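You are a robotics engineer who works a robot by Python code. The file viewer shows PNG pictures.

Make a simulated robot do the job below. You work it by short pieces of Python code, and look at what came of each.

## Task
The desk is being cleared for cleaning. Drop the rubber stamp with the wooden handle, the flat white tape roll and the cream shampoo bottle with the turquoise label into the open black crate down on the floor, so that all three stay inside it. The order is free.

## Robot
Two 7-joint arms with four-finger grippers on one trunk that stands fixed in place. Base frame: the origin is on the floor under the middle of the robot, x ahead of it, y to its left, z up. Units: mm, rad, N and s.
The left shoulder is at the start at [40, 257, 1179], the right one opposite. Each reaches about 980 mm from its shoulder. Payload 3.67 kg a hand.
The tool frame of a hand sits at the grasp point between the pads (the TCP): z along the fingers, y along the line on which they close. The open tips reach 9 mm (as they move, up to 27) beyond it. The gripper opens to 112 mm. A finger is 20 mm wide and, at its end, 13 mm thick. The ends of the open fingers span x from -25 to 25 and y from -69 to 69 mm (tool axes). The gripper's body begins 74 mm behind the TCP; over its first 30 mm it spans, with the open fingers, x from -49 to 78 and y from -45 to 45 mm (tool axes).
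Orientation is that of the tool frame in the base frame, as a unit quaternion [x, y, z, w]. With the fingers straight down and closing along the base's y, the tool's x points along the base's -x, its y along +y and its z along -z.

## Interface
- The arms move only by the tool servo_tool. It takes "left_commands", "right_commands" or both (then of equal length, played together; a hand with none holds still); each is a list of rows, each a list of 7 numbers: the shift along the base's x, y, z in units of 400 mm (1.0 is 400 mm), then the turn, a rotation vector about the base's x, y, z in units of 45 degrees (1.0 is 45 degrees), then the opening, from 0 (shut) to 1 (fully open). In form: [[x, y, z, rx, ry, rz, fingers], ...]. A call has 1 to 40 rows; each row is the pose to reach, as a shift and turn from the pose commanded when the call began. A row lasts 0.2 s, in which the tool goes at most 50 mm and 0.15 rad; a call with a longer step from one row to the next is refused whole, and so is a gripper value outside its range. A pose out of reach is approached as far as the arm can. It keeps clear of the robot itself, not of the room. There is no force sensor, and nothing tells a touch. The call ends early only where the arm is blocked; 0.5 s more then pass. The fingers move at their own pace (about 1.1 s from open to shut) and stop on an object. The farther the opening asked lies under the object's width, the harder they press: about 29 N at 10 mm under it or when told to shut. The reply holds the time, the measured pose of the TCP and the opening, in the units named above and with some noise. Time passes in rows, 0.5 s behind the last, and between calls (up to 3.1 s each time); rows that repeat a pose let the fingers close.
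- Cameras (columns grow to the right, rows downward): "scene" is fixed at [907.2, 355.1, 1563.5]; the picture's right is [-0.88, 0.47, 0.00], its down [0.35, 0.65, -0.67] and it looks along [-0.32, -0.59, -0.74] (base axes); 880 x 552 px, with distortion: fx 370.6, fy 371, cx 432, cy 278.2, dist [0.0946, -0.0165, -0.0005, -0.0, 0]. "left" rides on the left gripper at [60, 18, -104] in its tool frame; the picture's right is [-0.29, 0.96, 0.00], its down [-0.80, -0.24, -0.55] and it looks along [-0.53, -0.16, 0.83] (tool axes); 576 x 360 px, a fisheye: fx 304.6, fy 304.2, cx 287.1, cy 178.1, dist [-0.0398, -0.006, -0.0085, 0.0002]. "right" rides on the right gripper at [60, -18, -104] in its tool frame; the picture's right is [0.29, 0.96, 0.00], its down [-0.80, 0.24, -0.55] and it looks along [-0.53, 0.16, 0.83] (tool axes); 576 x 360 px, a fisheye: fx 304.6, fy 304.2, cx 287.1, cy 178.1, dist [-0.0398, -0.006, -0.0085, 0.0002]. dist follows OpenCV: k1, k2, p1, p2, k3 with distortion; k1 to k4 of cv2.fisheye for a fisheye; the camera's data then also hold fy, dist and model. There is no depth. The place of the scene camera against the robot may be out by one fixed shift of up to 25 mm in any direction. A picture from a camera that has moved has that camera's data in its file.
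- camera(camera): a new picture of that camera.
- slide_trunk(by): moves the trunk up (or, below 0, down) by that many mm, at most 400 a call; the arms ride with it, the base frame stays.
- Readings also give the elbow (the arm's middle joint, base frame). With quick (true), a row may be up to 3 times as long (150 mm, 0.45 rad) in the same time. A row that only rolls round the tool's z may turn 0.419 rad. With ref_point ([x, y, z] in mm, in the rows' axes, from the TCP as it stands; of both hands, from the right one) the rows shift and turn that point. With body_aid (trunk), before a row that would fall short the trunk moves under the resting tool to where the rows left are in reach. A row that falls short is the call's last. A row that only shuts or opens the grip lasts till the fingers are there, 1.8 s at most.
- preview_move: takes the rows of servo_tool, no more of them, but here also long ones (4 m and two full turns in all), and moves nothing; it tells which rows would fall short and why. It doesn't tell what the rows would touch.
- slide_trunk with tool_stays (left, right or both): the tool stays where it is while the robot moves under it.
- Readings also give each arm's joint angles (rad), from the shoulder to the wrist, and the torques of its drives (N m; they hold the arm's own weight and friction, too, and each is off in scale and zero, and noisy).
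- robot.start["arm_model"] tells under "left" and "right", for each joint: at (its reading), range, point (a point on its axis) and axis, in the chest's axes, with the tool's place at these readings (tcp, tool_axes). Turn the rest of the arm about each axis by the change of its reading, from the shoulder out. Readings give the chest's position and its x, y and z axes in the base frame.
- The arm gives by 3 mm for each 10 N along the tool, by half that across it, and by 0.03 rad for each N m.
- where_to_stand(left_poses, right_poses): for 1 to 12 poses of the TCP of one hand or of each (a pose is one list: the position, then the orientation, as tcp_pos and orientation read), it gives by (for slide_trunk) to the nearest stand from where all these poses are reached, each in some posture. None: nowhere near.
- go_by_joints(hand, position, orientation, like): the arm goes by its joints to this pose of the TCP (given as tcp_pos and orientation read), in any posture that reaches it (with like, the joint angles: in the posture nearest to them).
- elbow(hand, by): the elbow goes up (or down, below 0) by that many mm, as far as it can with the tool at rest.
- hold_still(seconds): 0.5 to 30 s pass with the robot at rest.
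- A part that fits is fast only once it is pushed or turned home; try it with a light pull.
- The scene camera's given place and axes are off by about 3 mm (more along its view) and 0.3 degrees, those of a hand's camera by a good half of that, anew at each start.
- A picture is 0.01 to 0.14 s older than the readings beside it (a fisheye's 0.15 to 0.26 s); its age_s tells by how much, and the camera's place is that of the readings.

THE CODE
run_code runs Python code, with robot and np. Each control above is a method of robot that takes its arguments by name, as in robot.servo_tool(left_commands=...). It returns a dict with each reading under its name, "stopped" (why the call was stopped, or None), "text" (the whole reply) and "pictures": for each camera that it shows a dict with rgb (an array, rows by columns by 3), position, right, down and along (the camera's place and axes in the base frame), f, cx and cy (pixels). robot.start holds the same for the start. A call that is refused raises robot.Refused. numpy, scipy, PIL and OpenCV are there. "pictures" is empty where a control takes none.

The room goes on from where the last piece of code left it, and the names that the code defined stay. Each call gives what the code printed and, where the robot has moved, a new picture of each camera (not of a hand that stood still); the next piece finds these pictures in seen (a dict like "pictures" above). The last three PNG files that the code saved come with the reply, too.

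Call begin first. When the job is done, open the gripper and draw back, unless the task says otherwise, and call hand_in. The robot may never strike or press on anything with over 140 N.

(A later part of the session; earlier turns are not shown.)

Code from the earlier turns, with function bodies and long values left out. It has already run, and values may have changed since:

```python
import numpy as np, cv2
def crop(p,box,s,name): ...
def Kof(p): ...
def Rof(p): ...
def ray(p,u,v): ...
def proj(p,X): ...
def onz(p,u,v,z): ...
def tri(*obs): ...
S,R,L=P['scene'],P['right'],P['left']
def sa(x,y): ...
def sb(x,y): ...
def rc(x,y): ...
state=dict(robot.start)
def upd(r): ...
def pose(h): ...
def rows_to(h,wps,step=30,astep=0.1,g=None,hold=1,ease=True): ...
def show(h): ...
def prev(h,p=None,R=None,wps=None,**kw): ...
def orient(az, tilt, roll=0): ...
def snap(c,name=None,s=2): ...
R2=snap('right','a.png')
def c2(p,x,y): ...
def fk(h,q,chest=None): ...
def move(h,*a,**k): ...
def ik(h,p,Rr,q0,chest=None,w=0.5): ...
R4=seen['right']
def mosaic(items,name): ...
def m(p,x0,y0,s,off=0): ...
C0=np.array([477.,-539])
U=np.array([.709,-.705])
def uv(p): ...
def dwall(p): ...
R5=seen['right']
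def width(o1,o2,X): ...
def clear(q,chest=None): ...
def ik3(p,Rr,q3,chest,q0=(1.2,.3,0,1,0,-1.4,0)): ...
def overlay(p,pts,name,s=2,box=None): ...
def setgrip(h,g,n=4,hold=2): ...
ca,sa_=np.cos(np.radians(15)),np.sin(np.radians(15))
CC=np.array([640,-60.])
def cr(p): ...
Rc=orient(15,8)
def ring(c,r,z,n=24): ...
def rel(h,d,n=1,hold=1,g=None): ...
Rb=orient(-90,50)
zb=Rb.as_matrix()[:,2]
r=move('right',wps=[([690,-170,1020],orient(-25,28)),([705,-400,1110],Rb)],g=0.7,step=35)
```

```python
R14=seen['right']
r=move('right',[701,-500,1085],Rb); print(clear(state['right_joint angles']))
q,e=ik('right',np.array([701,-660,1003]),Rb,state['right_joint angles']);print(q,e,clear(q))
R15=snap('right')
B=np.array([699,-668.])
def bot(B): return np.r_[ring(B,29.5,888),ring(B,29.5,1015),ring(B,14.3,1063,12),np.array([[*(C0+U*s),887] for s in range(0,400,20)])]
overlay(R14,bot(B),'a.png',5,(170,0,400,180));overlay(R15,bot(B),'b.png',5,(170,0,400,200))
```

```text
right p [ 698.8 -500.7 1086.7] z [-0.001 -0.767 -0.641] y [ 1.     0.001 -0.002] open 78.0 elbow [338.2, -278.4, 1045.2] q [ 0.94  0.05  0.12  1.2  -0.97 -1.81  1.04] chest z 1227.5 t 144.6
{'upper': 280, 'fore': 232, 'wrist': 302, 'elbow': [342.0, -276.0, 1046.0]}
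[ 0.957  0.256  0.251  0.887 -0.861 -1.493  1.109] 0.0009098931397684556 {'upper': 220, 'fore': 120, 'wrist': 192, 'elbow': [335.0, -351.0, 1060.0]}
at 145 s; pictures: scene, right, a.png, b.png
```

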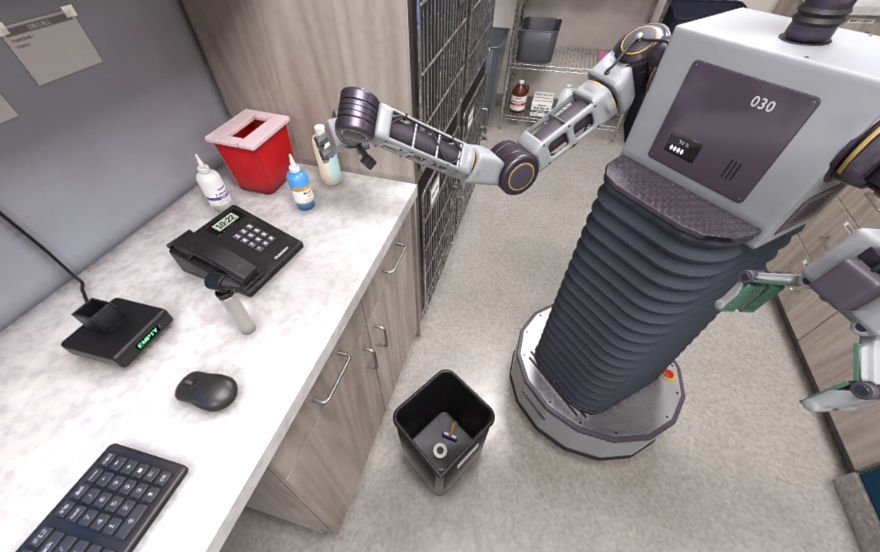

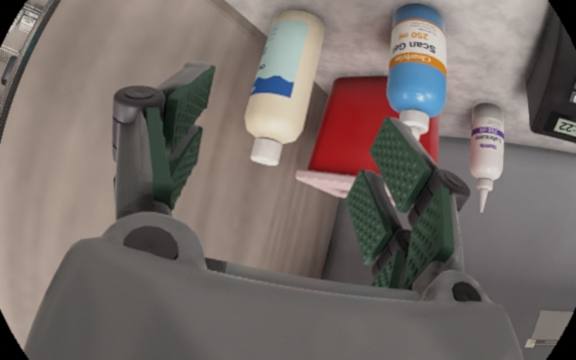

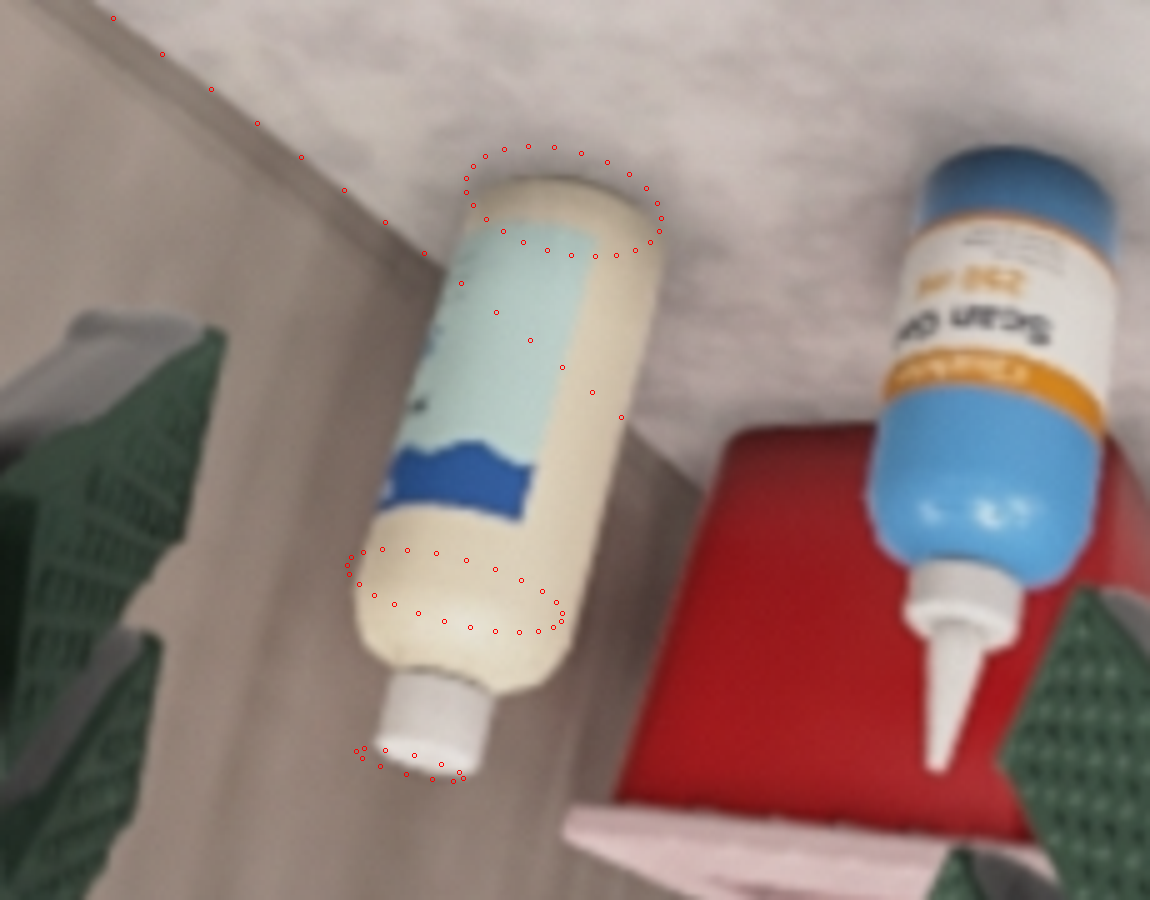

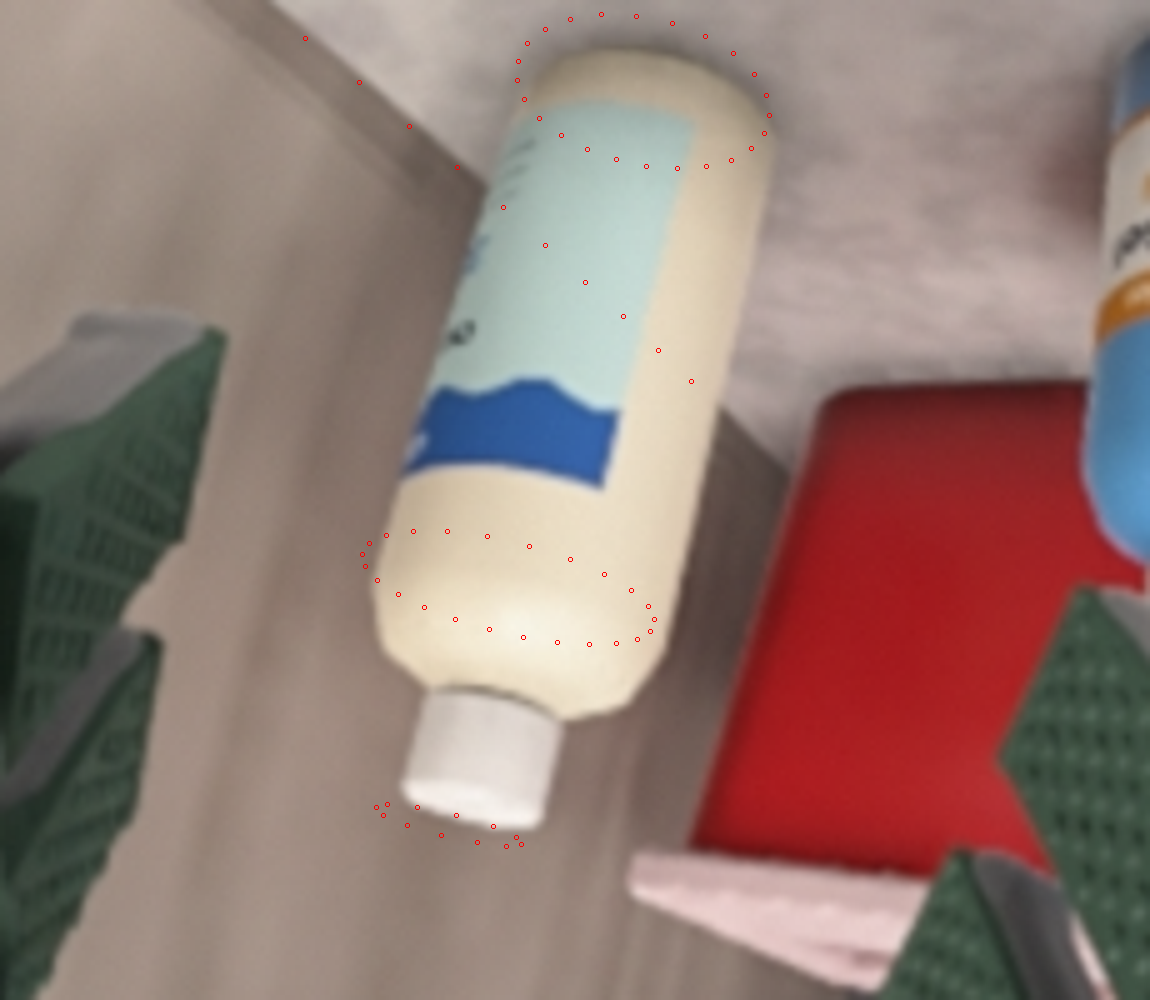

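```python
e14,e15=m(R14,170,0,5),m(R15,170,0,5)
a,b,c,d=m(R2,155,90,6),m(R5,0,80,6,540),m(R4,0,70,8),m(L,25,260,8,560)
X,e=tri(a(150,668),b(643,665),d(705,572),e14(427,755),e15(473,803));print('cap top',X,e,uv(X))
X,e=tri(a(150,668),b(643,665),e14(427,755),e15(473,803));print('cap top',X,e,uv(X))
X,e=tri(a(308,432),b(889,467),c(115,497),e14(521,521),e15(603,488));print('label',X,e,uv(X))
print(onz(*e14(560,178),890),onz(*e15(640,50),890))
B=np.array([703.5,-676.])
def bot(B): return np.r_[ring(B,29.5,892),ring(B,29.5,1015),ring(B,14.3,1060,12),np.array([[*(C0+U*s),887] for s in range(0,400,20)])]
overlay(R2,bot(B),'a.png',6,(140,80,270,220));overlay(R15,bot(B),'b.png',5,(170,0,400,200));overlay(R5,bot(B),'c.png',6,(0,70,130,220))
print(uv(np.r_[B,0]))
```

```text
cap top [ 703.2 -676.7 1057.9] [0.3, 1.1, 2.3, 0.4, 1.8] [[ 257.454   61.842 1057.9  ]]
cap top [ 703.3 -676.3 1057.5] [0.3, 1.1, 0.4, 1.3] [[ 257.243   62.196 1057.5  ]]
label [ 710.6 -650.3  996.1] [0.3, 1.3, 1.1, 0.8, 0.7] [[244.089  85.776 996.1  ]]
[ 695.543 -651.321  890.   ] [ 694.518 -648.641  890.   ]
[[257.173  62.55    0.   ]]
at 145 s; pictures: a.png, b.png, c.png
```

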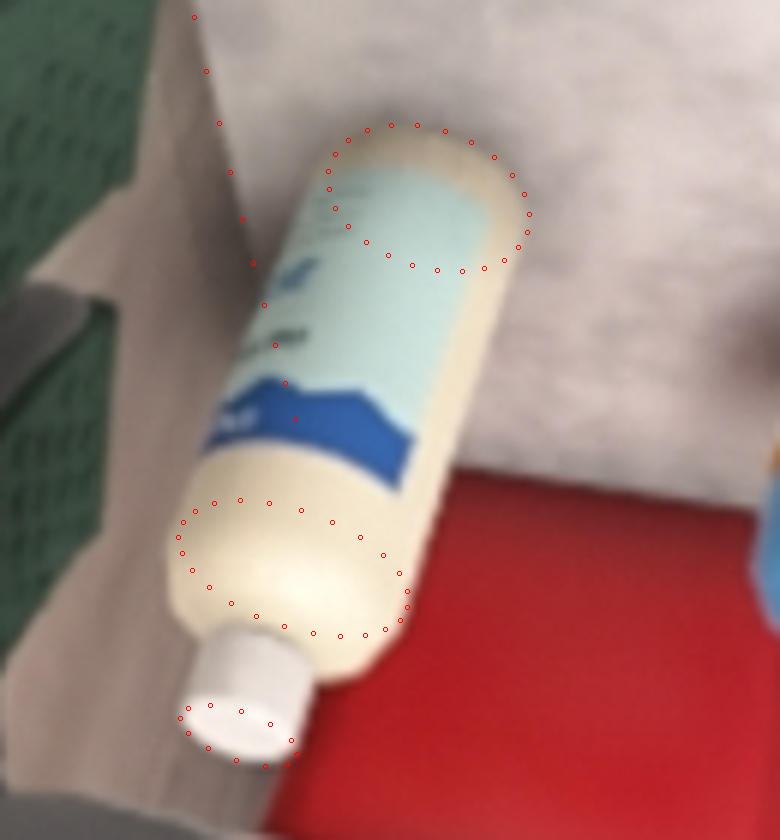

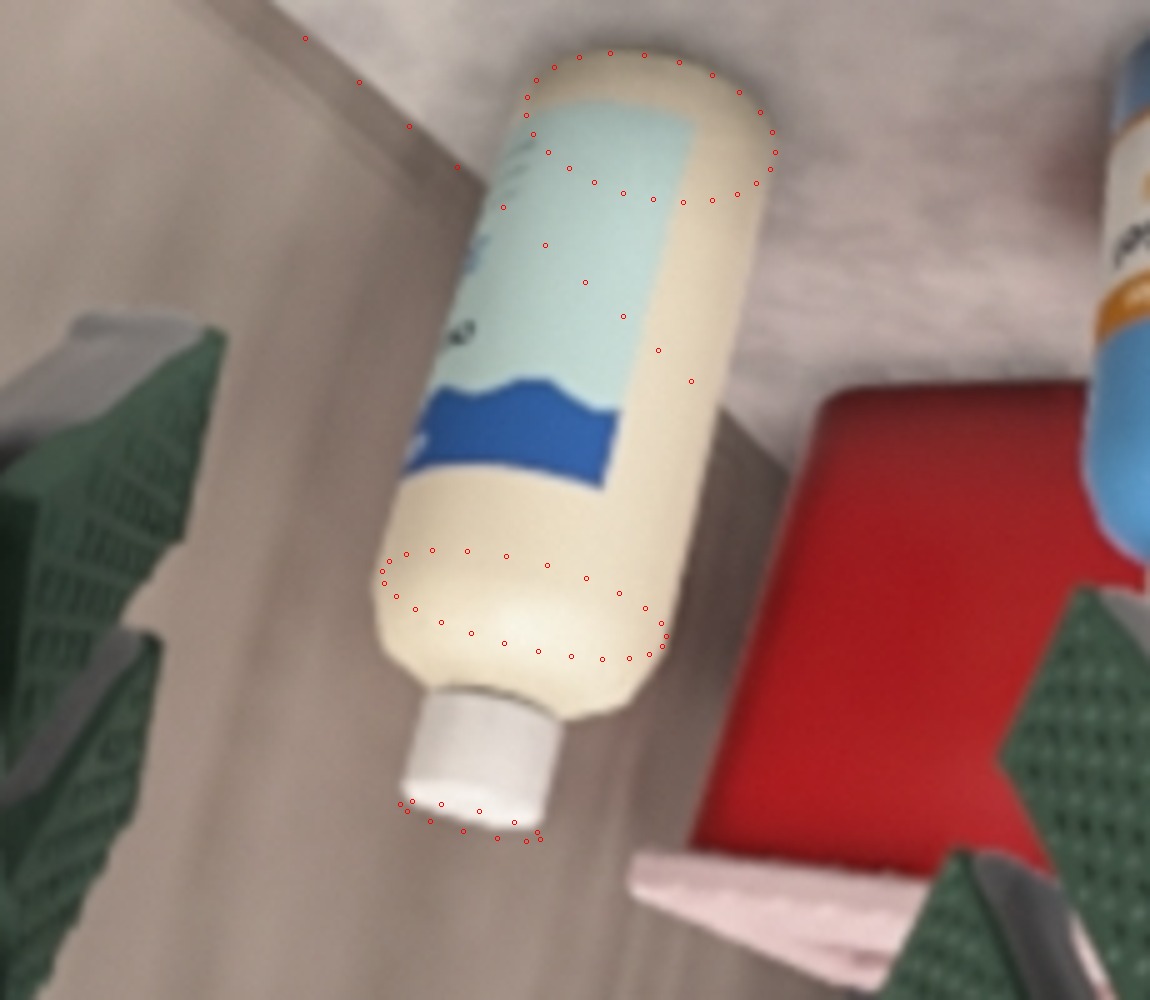

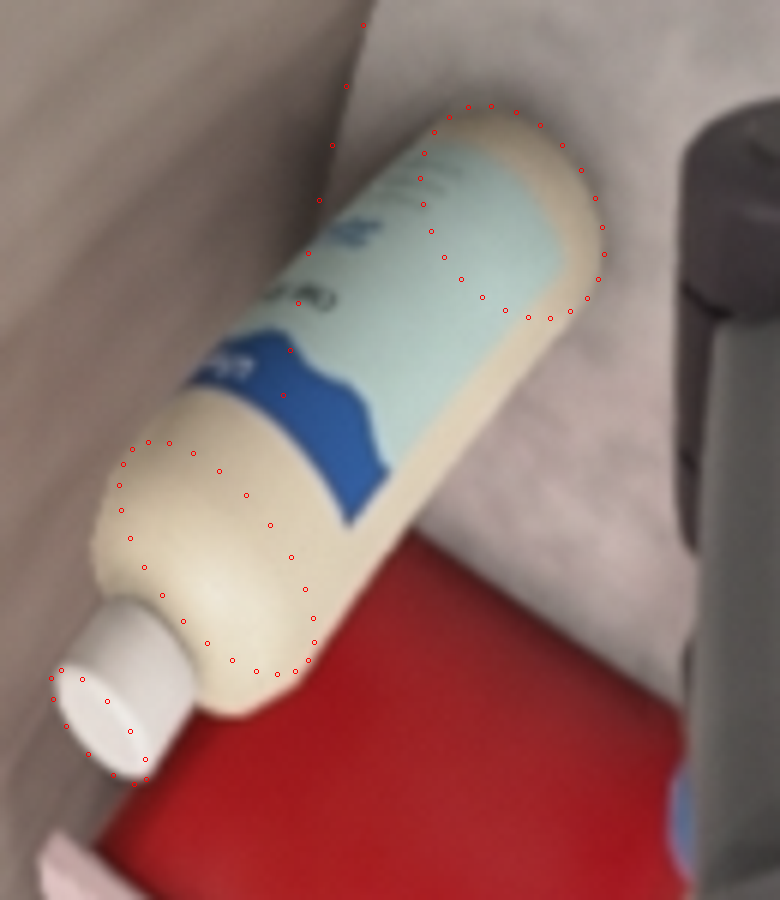

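```python
G=np.array([704.5,-667,995.])
r=move('right',G-75*zb,Rb,step=25,g=77/112,hold=3); print(clear(state['right_joint angles']))
q,e=ik('right',G,Rb,state['right_joint angles']);print(q,e,clear(q))
B=np.array([703,-675.])
def bot(B): return np.r_[ring(B,30.3,892),ring(B,30.3,1015),ring(B,14.3,1058,12),np.array([[*(C0+U*s),887] for s in range(0,400,20)])]
R16=snap('right');overlay(R16,bot(B),'a.png',3,(80,0,500,300))
crop(snap('scene'),(270,60,560,240),4,'b.png')
```

```text
right p [ 705.6 -608.9 1039.8] z [ 0.004 -0.765 -0.645] y [1.    0.004 0.001] open 77.0 elbow [338.0, -327.8, 1053.5] q [ 0.95  0.18  0.22  1.03 -0.89 -1.62  1.06] chest z 1228.4 t 147.2
{'upper': 238, 'fore': 156, 'wrist': 229, 'elbow': [339.0, -326.0, 1055.0]}
[ 0.97   0.265  0.254  0.841 -0.862 -1.466  1.128] 0.0006151997466606017 {'upper': 216, 'fore': 116, 'wrist': 189, 'elbow': [337.0, -355.0, 1065.0]}
at 147 s; pictures: scene, right, a.png, b.png
```

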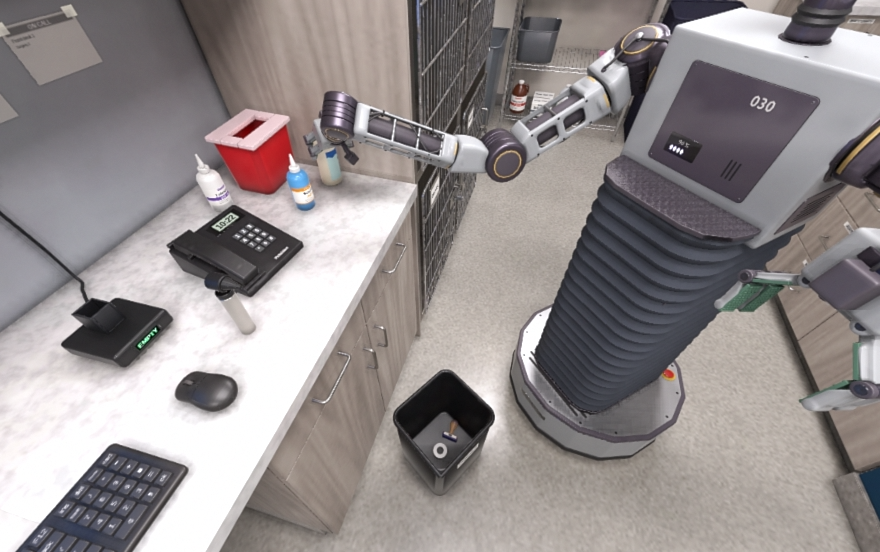

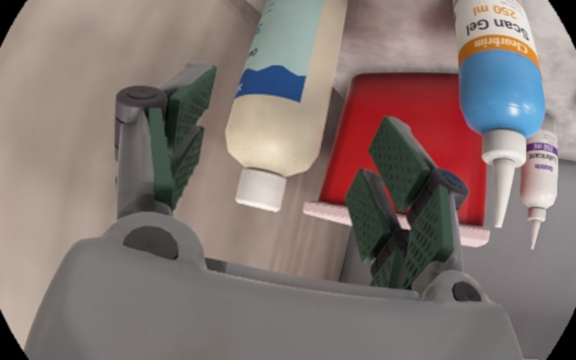

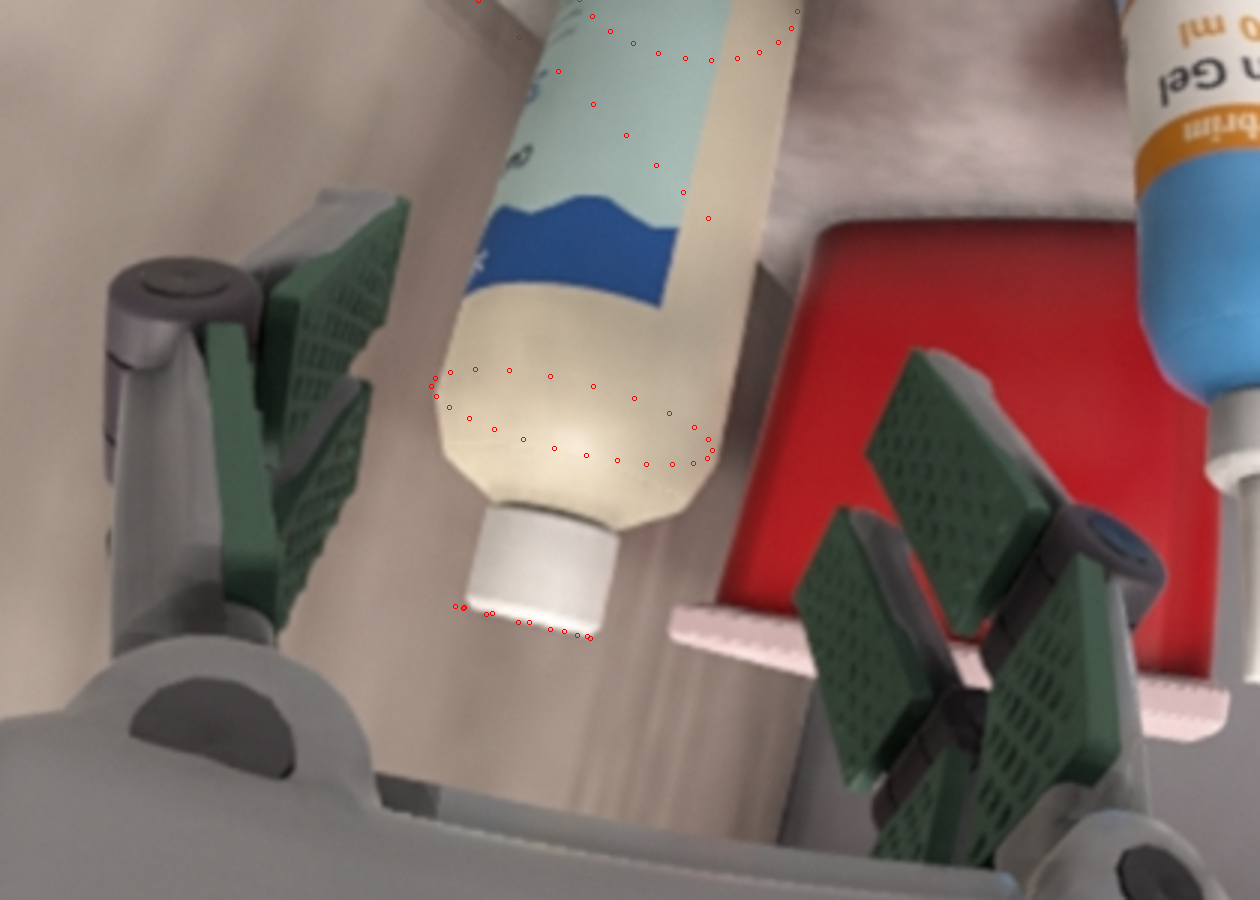

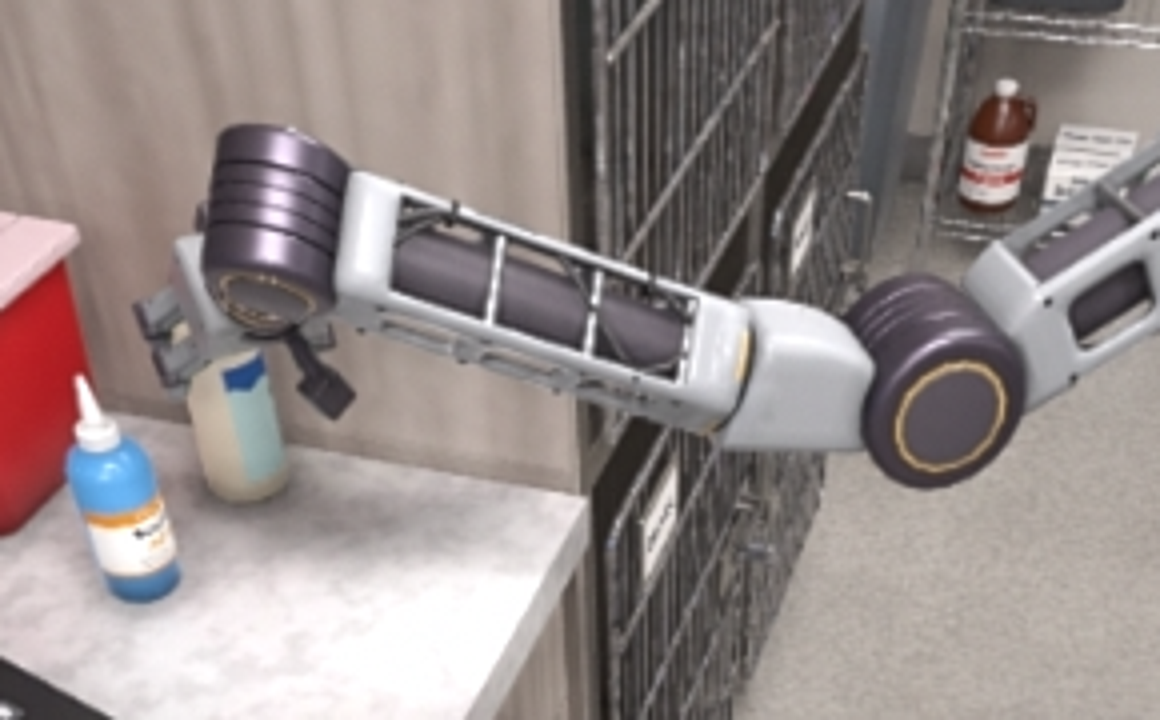

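```python
r=move('right',G-30*zb,Rb,step=15,hold=2); print(clear(state['right_joint angles']),state['right_joint torques'])
R17=snap('right');overlay(R17,bot(B),'a.png',3,(80,0,500,300))
if abs(state['right_tcp_pos'][0]-G[0])<4:
    r=move('right',G,Rb,step=10,hold=2); print(clear(state['right_joint angles']),state['right_joint torques'])
    R18=snap('right');overlay(R18,bot(B),'b.png',3,(80,0,500,300))
```

```text
right p [ 702.6 -644.1 1015.9] z [-0.005 -0.765 -0.645] y [ 1.    -0.006 -0.   ] open 77.0 elbow [332.4, -343.1, 1056.9] q [ 0.95  0.23  0.24  0.95 -0.87 -1.55  1.09] chest z 1228.5 t 148.9
{'upper': 227, 'fore': 132, 'wrist': 204, 'elbow': [336.0, -342.0, 1057.0]} [24.35, 7.83, -4.04, 9.82, -1.11, 0.52, -0.03]
right p [ 705.1 -666.   993. ] z [-0.001 -0.765 -0.644] y [ 1.    -0.001 -0.001] open 77.0 elbow [334.9, -355.0, 1061.1] q [ 0.96  0.26  0.26  0.87 -0.86 -1.48  1.12] chest z 1228.4 t 150.4
{'upper': 218, 'fore': 117, 'wrist': 189, 'elbow': [335.0, -353.0, 1061.0]} [23.79, 7.45, -3.64, 10.57, -1.09, 0.54, -0.08]
at 150 s; pictures: scene, right, a.png, b.png
```

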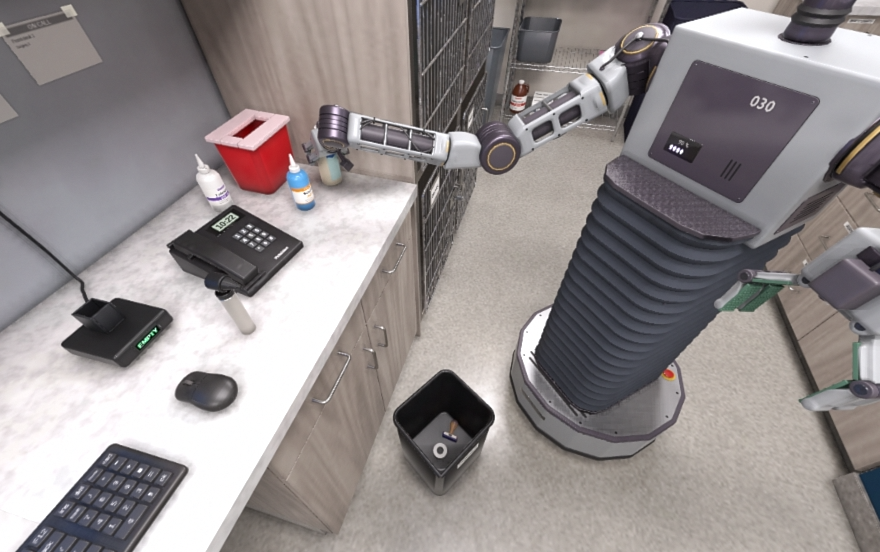

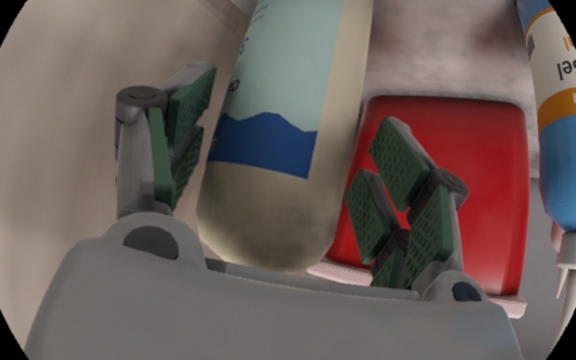

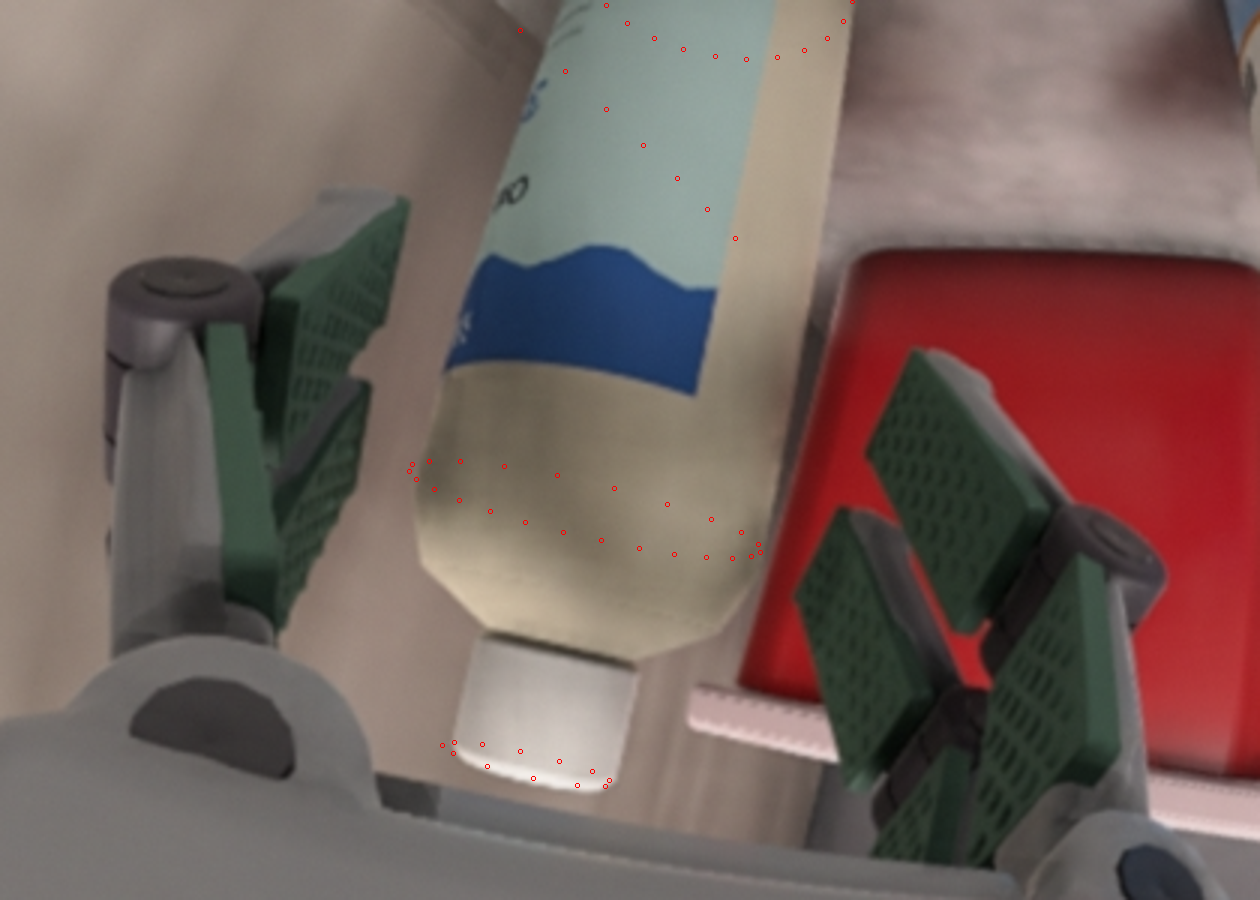

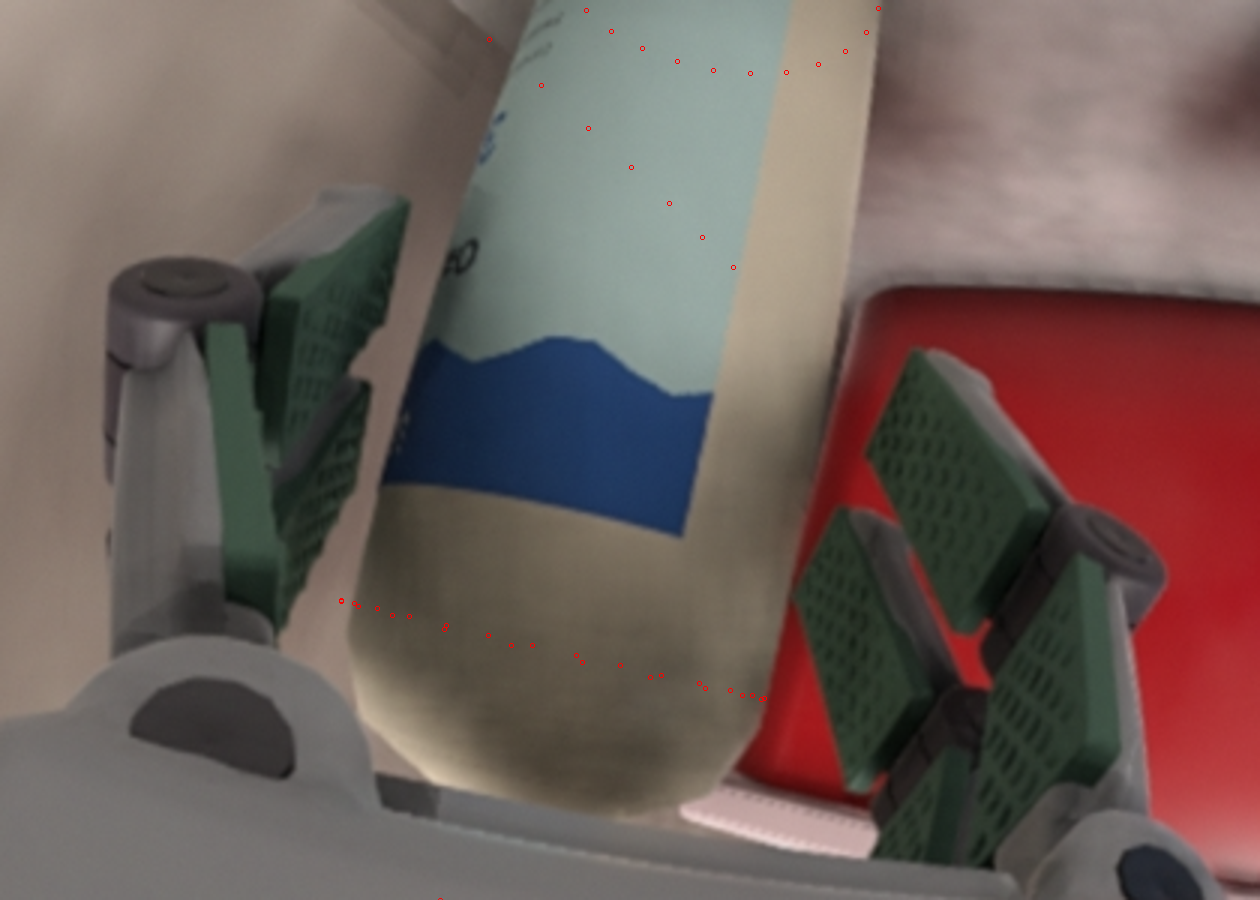

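```python
rel('right',[0,-2,0])
r=setgrip('right',49/112,n=6,hold=3); print(state['right_joint torques'])
A=[snap('right')]
rel('right',[0,3,16],n=4,hold=2); show('right'); print(state['right_joint torques']); A.append(snap('right'))
upd(robot.hold_still(seconds=2)); show('right'); A.append(snap('right'))
mosaic([(a,(140,0,440,300),1.8) for a in A],'a.png')
crop(snap('scene'),(270,80,400,220),6,'b.png')
```

```text
right p [ 704.  -668.7  993.9] z [ 0.002 -0.768 -0.64 ] y [ 1.     0.004 -0.002] open 59.8 elbow [331.6, -355.3, 1059.8] q [ 0.96  0.26  0.25  0.87 -0.86 -1.47  1.12] chest z 1228.5 t 154.0
[23.62, 8.09, -2.92, 9.41, -0.97, 0.48, -0.05]
right p [ 704.6 -667.1 1009.4] z [ 0.003 -0.767 -0.641] y [ 1.     0.004 -0.001] open 59.8 elbow [336.6, -355.8, 1063.1] q [ 0.97  0.26  0.25  0.9  -0.86 -1.5   1.09] chest z 1228.0 t 155.3
[26.3, 8.31, -4.59, 11.66, -1.71, 1.14, 0.01]
right p [ 704.6 -667.1 1009.2] z [-0.    -0.767 -0.642] y [ 1.     0.002 -0.002] open 59.8 elbow [336.6, -355.8, 1063.1] q [ 0.97  0.26  0.25  0.9  -0.86 -1.5   1.09] chest z 1228.0 t 157.3
at 157 s; pictures: scene, right, a.png, b.png
```

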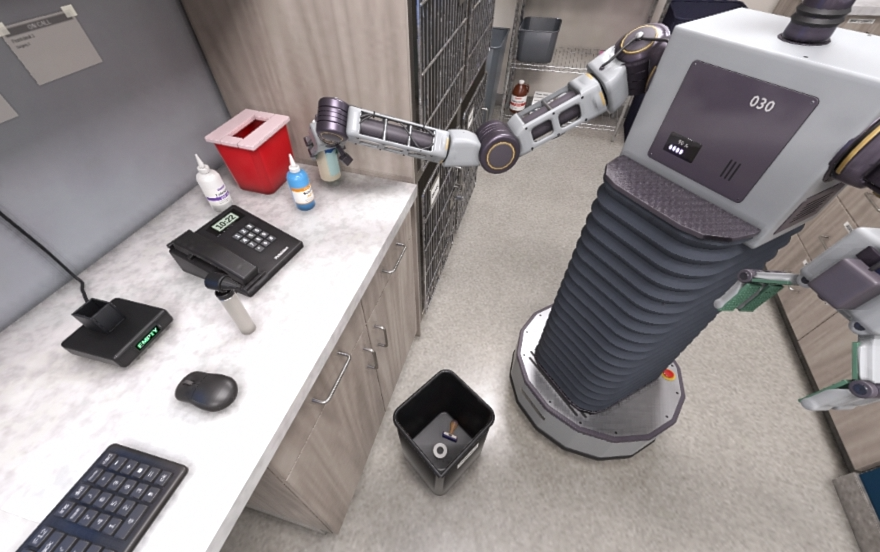

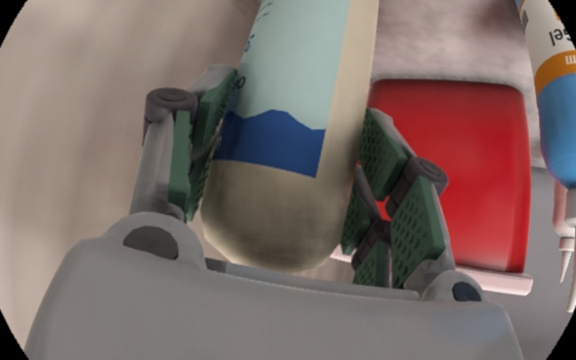

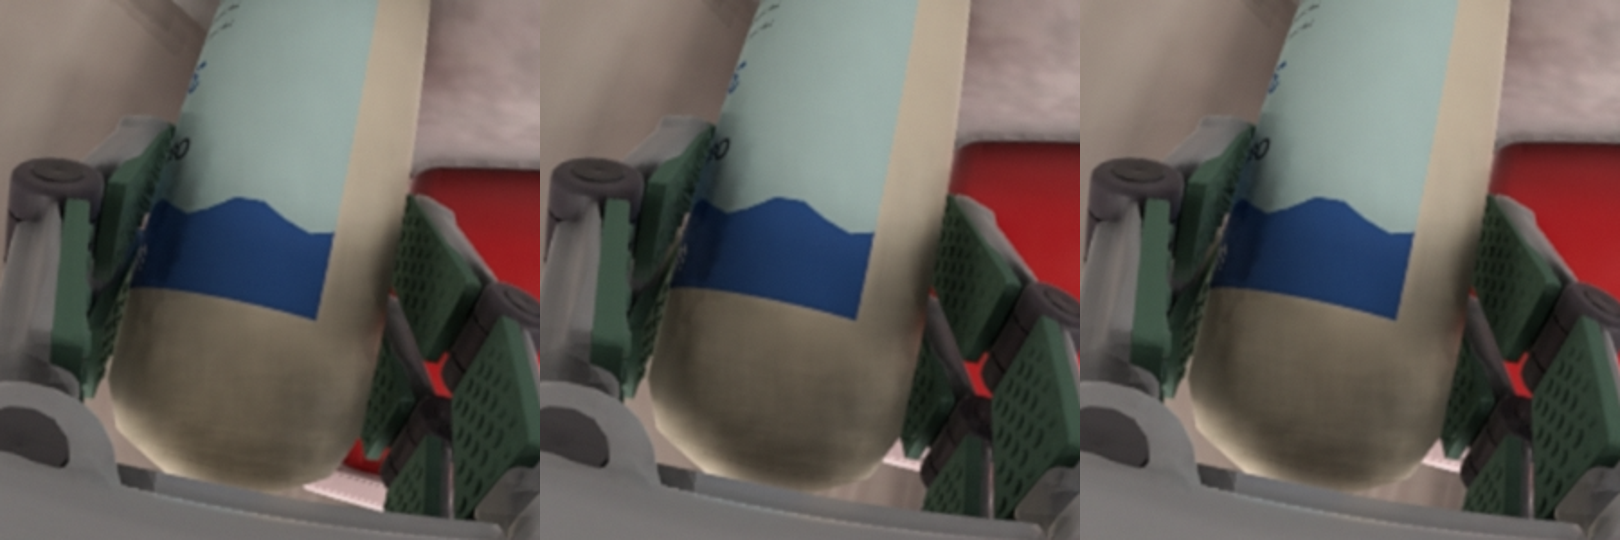

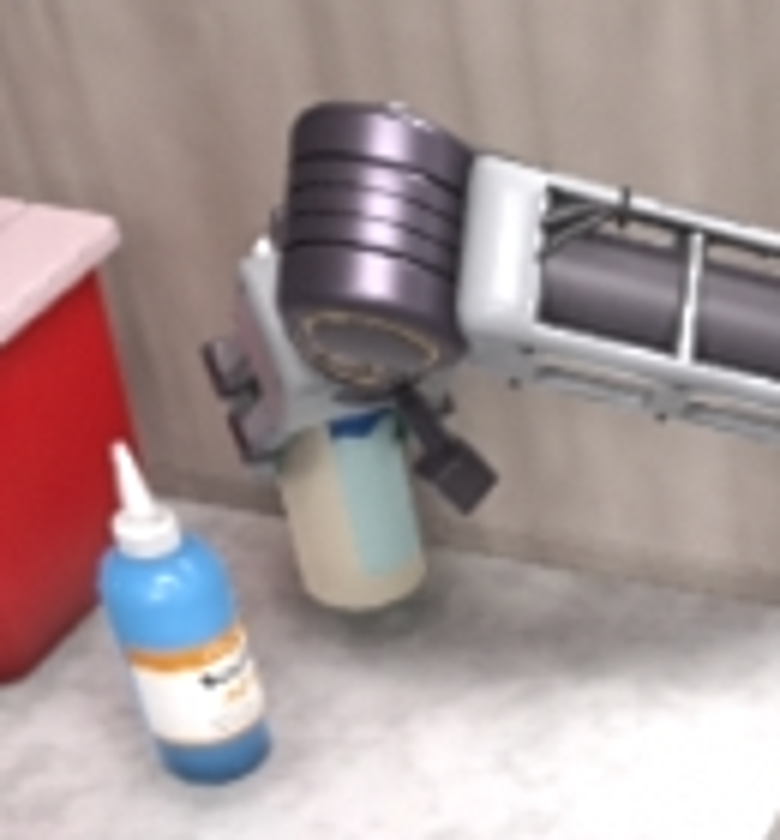

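```python
r=move('right',wps=[([701,-610,1045],Rb),([698,-430,1055],Rb)],step=22); print(clear(state['right_joint angles']))
prev('right',wps=[([690,-200,1050],orient(-40,48)),([660,-62,900],orient(15,40))],step=25,astep=0.09)
```

```text
right p [ 698.3 -429.2 1056.6] z [-0.    -0.767 -0.642] y [ 1.     0.002 -0.002] open 59.8 elbow [331.0, -239.5, 1030.3] q [ 0.87 -0.05  0.07  1.23 -1.02 -1.86  1.12] chest z 1227.9 t 161.9
{'upper': 318, 'fore': 283, 'wrist': 353, 'elbow': [331.0, -240.0, 1028.0]}
32 every row is in reach
at 162 s; pictures: scene, right
```

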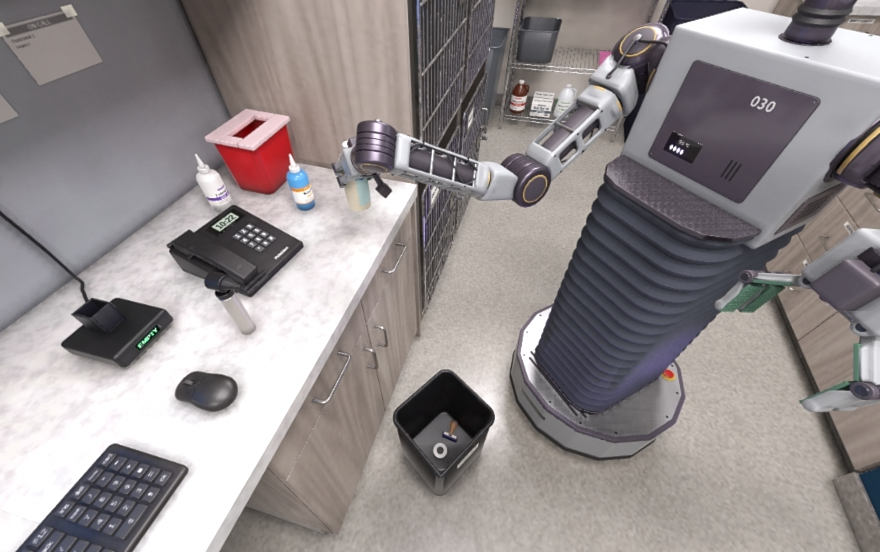

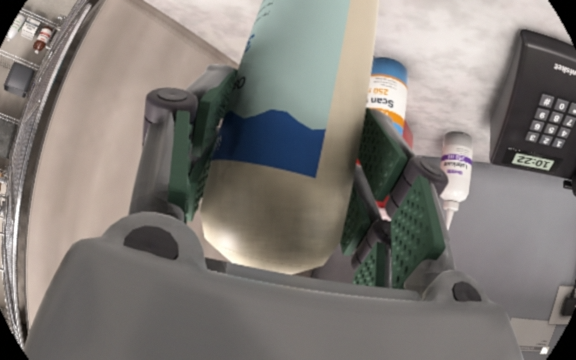

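```python
r=move('right',wps=[([690,-200,1050],orient(-40,48)),([660,-62,900],orient(15,40))],step=25,astep=0.09)
assert state['right_opening']>57
r=move('right',[662,-62,850],orient(15,22),step=25,astep=0.08)
print(state['trunk travel left (down, up)'])
r=upd(robot.slide_trunk(by=state['trunk travel left (down, up)'][0]+5)); show('right'); print(r['stopped'], state['trunk travel left (down, up)'])
crop(snap('scene'),(370,280,550,520),4,'a.png')
```

```text
right p [660.3 -62.1 899.3] z [ 0.622  0.168 -0.765] y [-0.257  0.967  0.003] open 59.8 elbow [172.8, -220.7, 905.3] q [ 0.3  -0.08 -0.31  1.77 -0.02 -1.38  0.07] chest z 1228.1 t 168.6
right p [661.5 -62.3 849.3] z [ 0.362  0.098 -0.927] y [-0.255  0.967  0.003] open 59.8 elbow [215.4, -204.9, 929.0] q [ 0.44 -0.12 -0.3   1.52  0.   -1.59  0.06] chest z 1228.1 t 170.1
[-350.0, 164.0]
right p [661.3 -62.3 720.2] z [ 0.363  0.101 -0.926] y [-0.257  0.966  0.004] open 59.8 elbow [217.8, -204.6, 801.8] q [ 0.44 -0.11 -0.3   1.52  0.01 -1.59  0.07] chest z 1100.4 t 172.3
None [-219.0, 295.0]
at 172 s; pictures: scene, right, left, a.png
```

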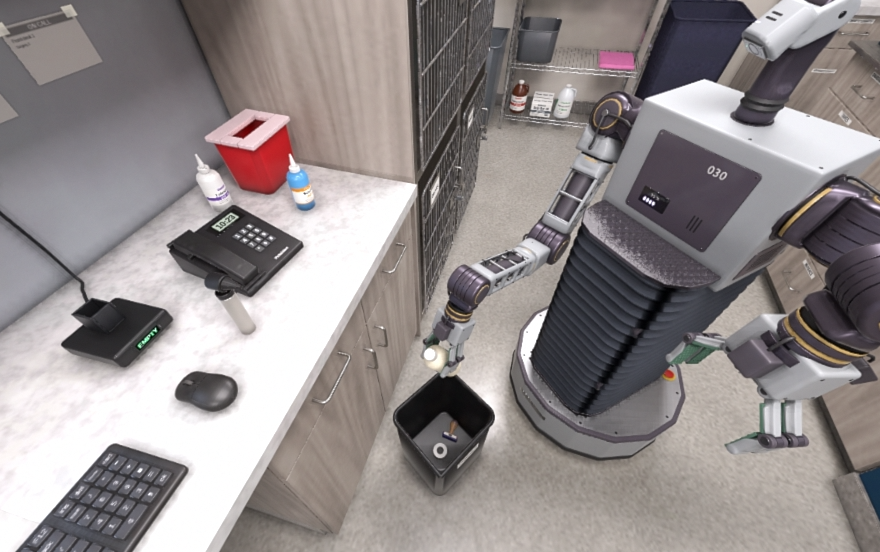

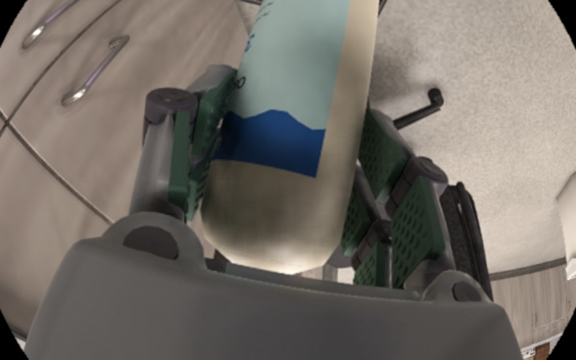

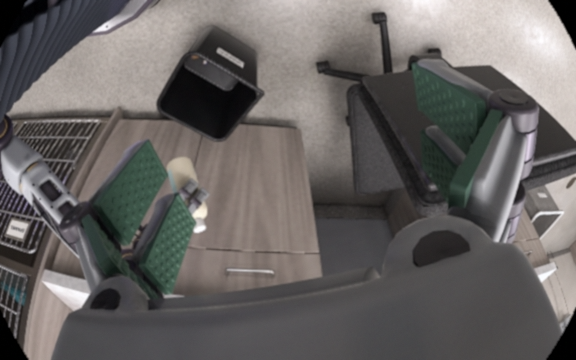

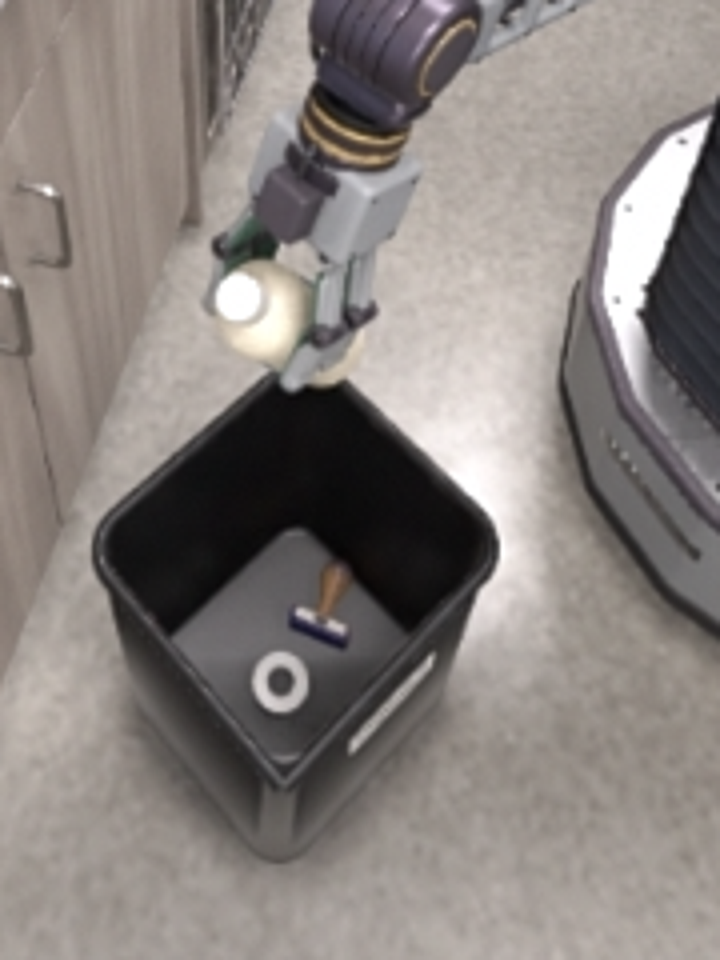

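```python
print(r['text'])
```

```text
clock: 172.3
left_tcp_pos: [459.2, 330.6, 1041.0]
left_orientation: [0.172, 0.979, -0.018, 0.105]
left_opening: 112.2
left_joint angles: [1.838, 1.401, -1.422, 2.164, -1.391, 1.688, -2.702]
left_joint torques: [19.11, -5.22, 9.38, -1.69, -0.08, -0.1, -0.02]
left_elbow: [127.9, 597.8, 1132.0]
right_tcp_pos: [661.3, -62.3, 720.2]
right_orientation: [-0.127, 0.973, 0.027, 0.19]
right_opening: 59.8
right_joint angles: [0.445, -0.113, -0.298, 1.52, 0.007, -1.587, 0.068]
right_joint torques: [20.81, -5.74, -2.04, 11.22, -0.11, 1.21, -0.06]
right_elbow: [217.8, -204.6, 801.8]
right hand out of reach, approached as far as the arm can: row 1 (row 1: the arm would meet the robot's body; short by 214.0 mm and 0.0 rad)
trunk travel left (down, up): [-219.0, 295.0]
chest position: [5.2, 2.4, 1100.4]
chest axes: [[1.0, 0.0, -0.0041], [0.0, 1.0, -0.0016], [0.0041, 0.0016, 1.0]]
at 172 s; pictures: none, as the robot has not moved
```

```python
r=upd(robot.elbow(hand='right',by=60)); show('right'); print(clear(state['right_joint angles']))
r=upd(robot.slide_trunk(by=state['trunk travel left (down, up)'][0]+5)); show('right'); print(r['stopped'], state['trunk travel left (down, up)'])
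print([l for l in r['text'].split('\n') if 'reach' in l])
Rd=orient(15,20)
def crate_xy(a,b): return CC+a*np.array([ca,sa_])+b*np.array([-sa_,ca])
D=crate_xy(28,-12); print(D)
prev('right',wps=[([*D,440],Rd),([*D,225],Rd)])
crop(snap('scene'),(370,280,550,520),4,'a.png')
```

```text
right p [661.6 -62.  718.3] z [ 0.362  0.094 -0.927] y [-0.252  0.968 -0.   ] open 59.8 elbow [284.9, -351.3, 863.3] q [ 0.74  0.34 -0.86  1.52  0.56 -1.46  0.53] chest z 1098.4 t 174.1
{'upper': 256, 'fore': 252, 'wrist': 459, 'elbow': [284.0, -348.0, 864.0]}
right p [660.9 -61.7 506.4] z [ 0.363  0.099 -0.926] y [-0.255  0.967  0.003] open 59.8 elbow [286.6, -352.0, 649.6] q [ 0.74  0.34 -0.86  1.52  0.57 -1.45  0.53] chest z 884.7 t 177.3
None [-5.0, 509.0]
[]
[670.152 -64.344]
16 every row is in reach
at 177 s; pictures: scene, right, left, a.png
```

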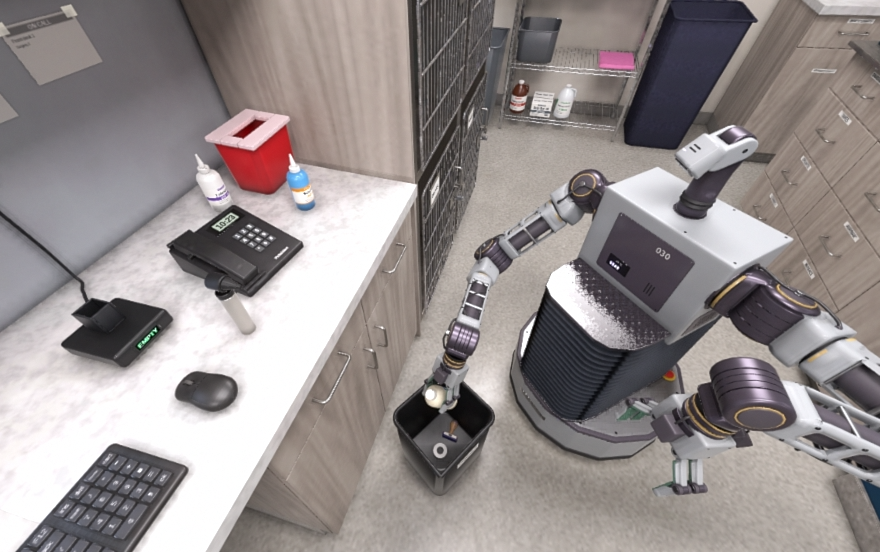

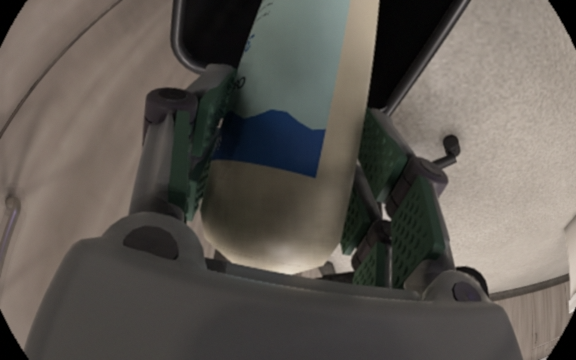

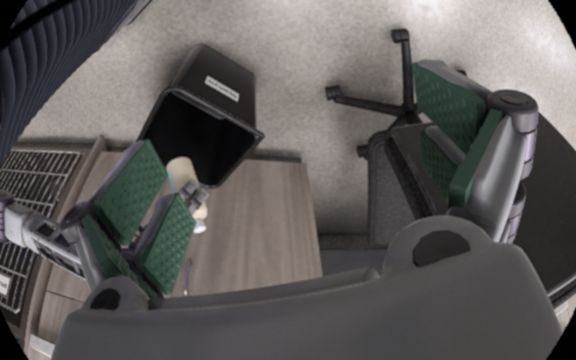

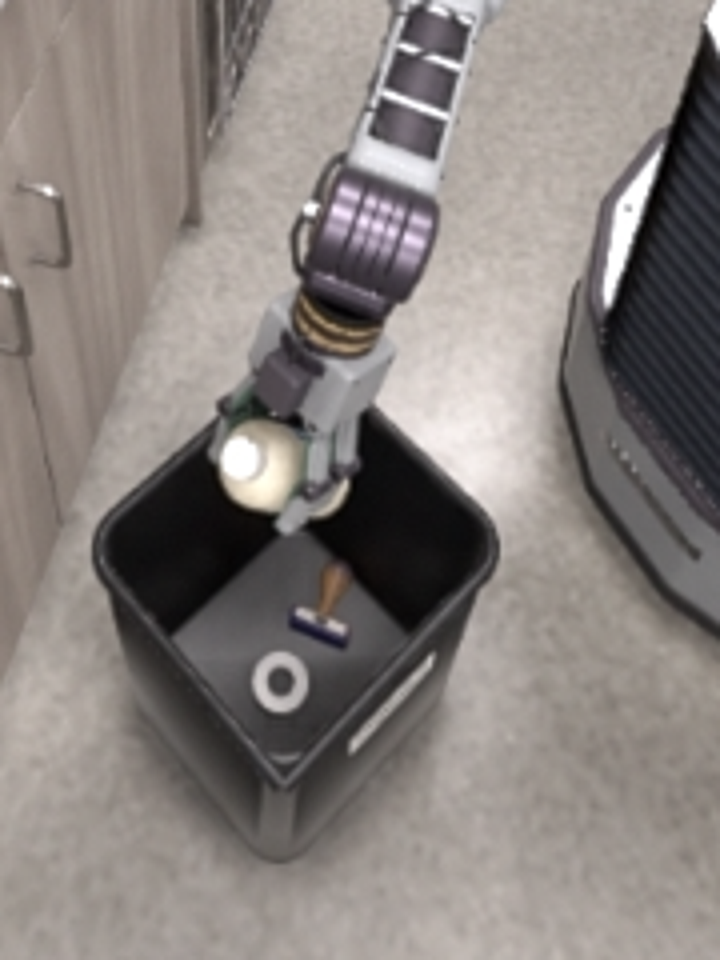

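```python
r=move('right',wps=[([*D,440],Rd),([*D,310],Rd)],step=25)
crop(snap('scene'),(370,280,550,520),4,'a.png')
r=move('right',[*D,225],Rd,step=18,hold=2); print(state['right_joint torques'])
crop(snap('scene'),(370,280,550,520),4,'b.png')
snap('left','c.png')
```

```text
right p [668.9 -62.6 308.6] z [ 0.332  0.09  -0.939] y [-0.264  0.965 -0.   ] open 59.8 elbow [269.1, -296.8, 620.1] q [ 0.66  0.19 -0.92  1.03  0.48 -1.06  0.41] chest z 884.6 t 181.0
right p [673.1 -65.6 226. ] z [ 0.325  0.085 -0.942] y [-0.259  0.966 -0.003] open 59.8 elbow [280.2, -240.2, 628.2] q [ 0.7   0.03 -0.92  0.62  0.5  -0.81  0.3 ] chest z 884.6 t 183.1
[22.51, -4.19, 1.9, 8.9, -0.22, 0.94, -0.01]
at 183 s; pictures: scene, right, a.png, b.png, c.png
```

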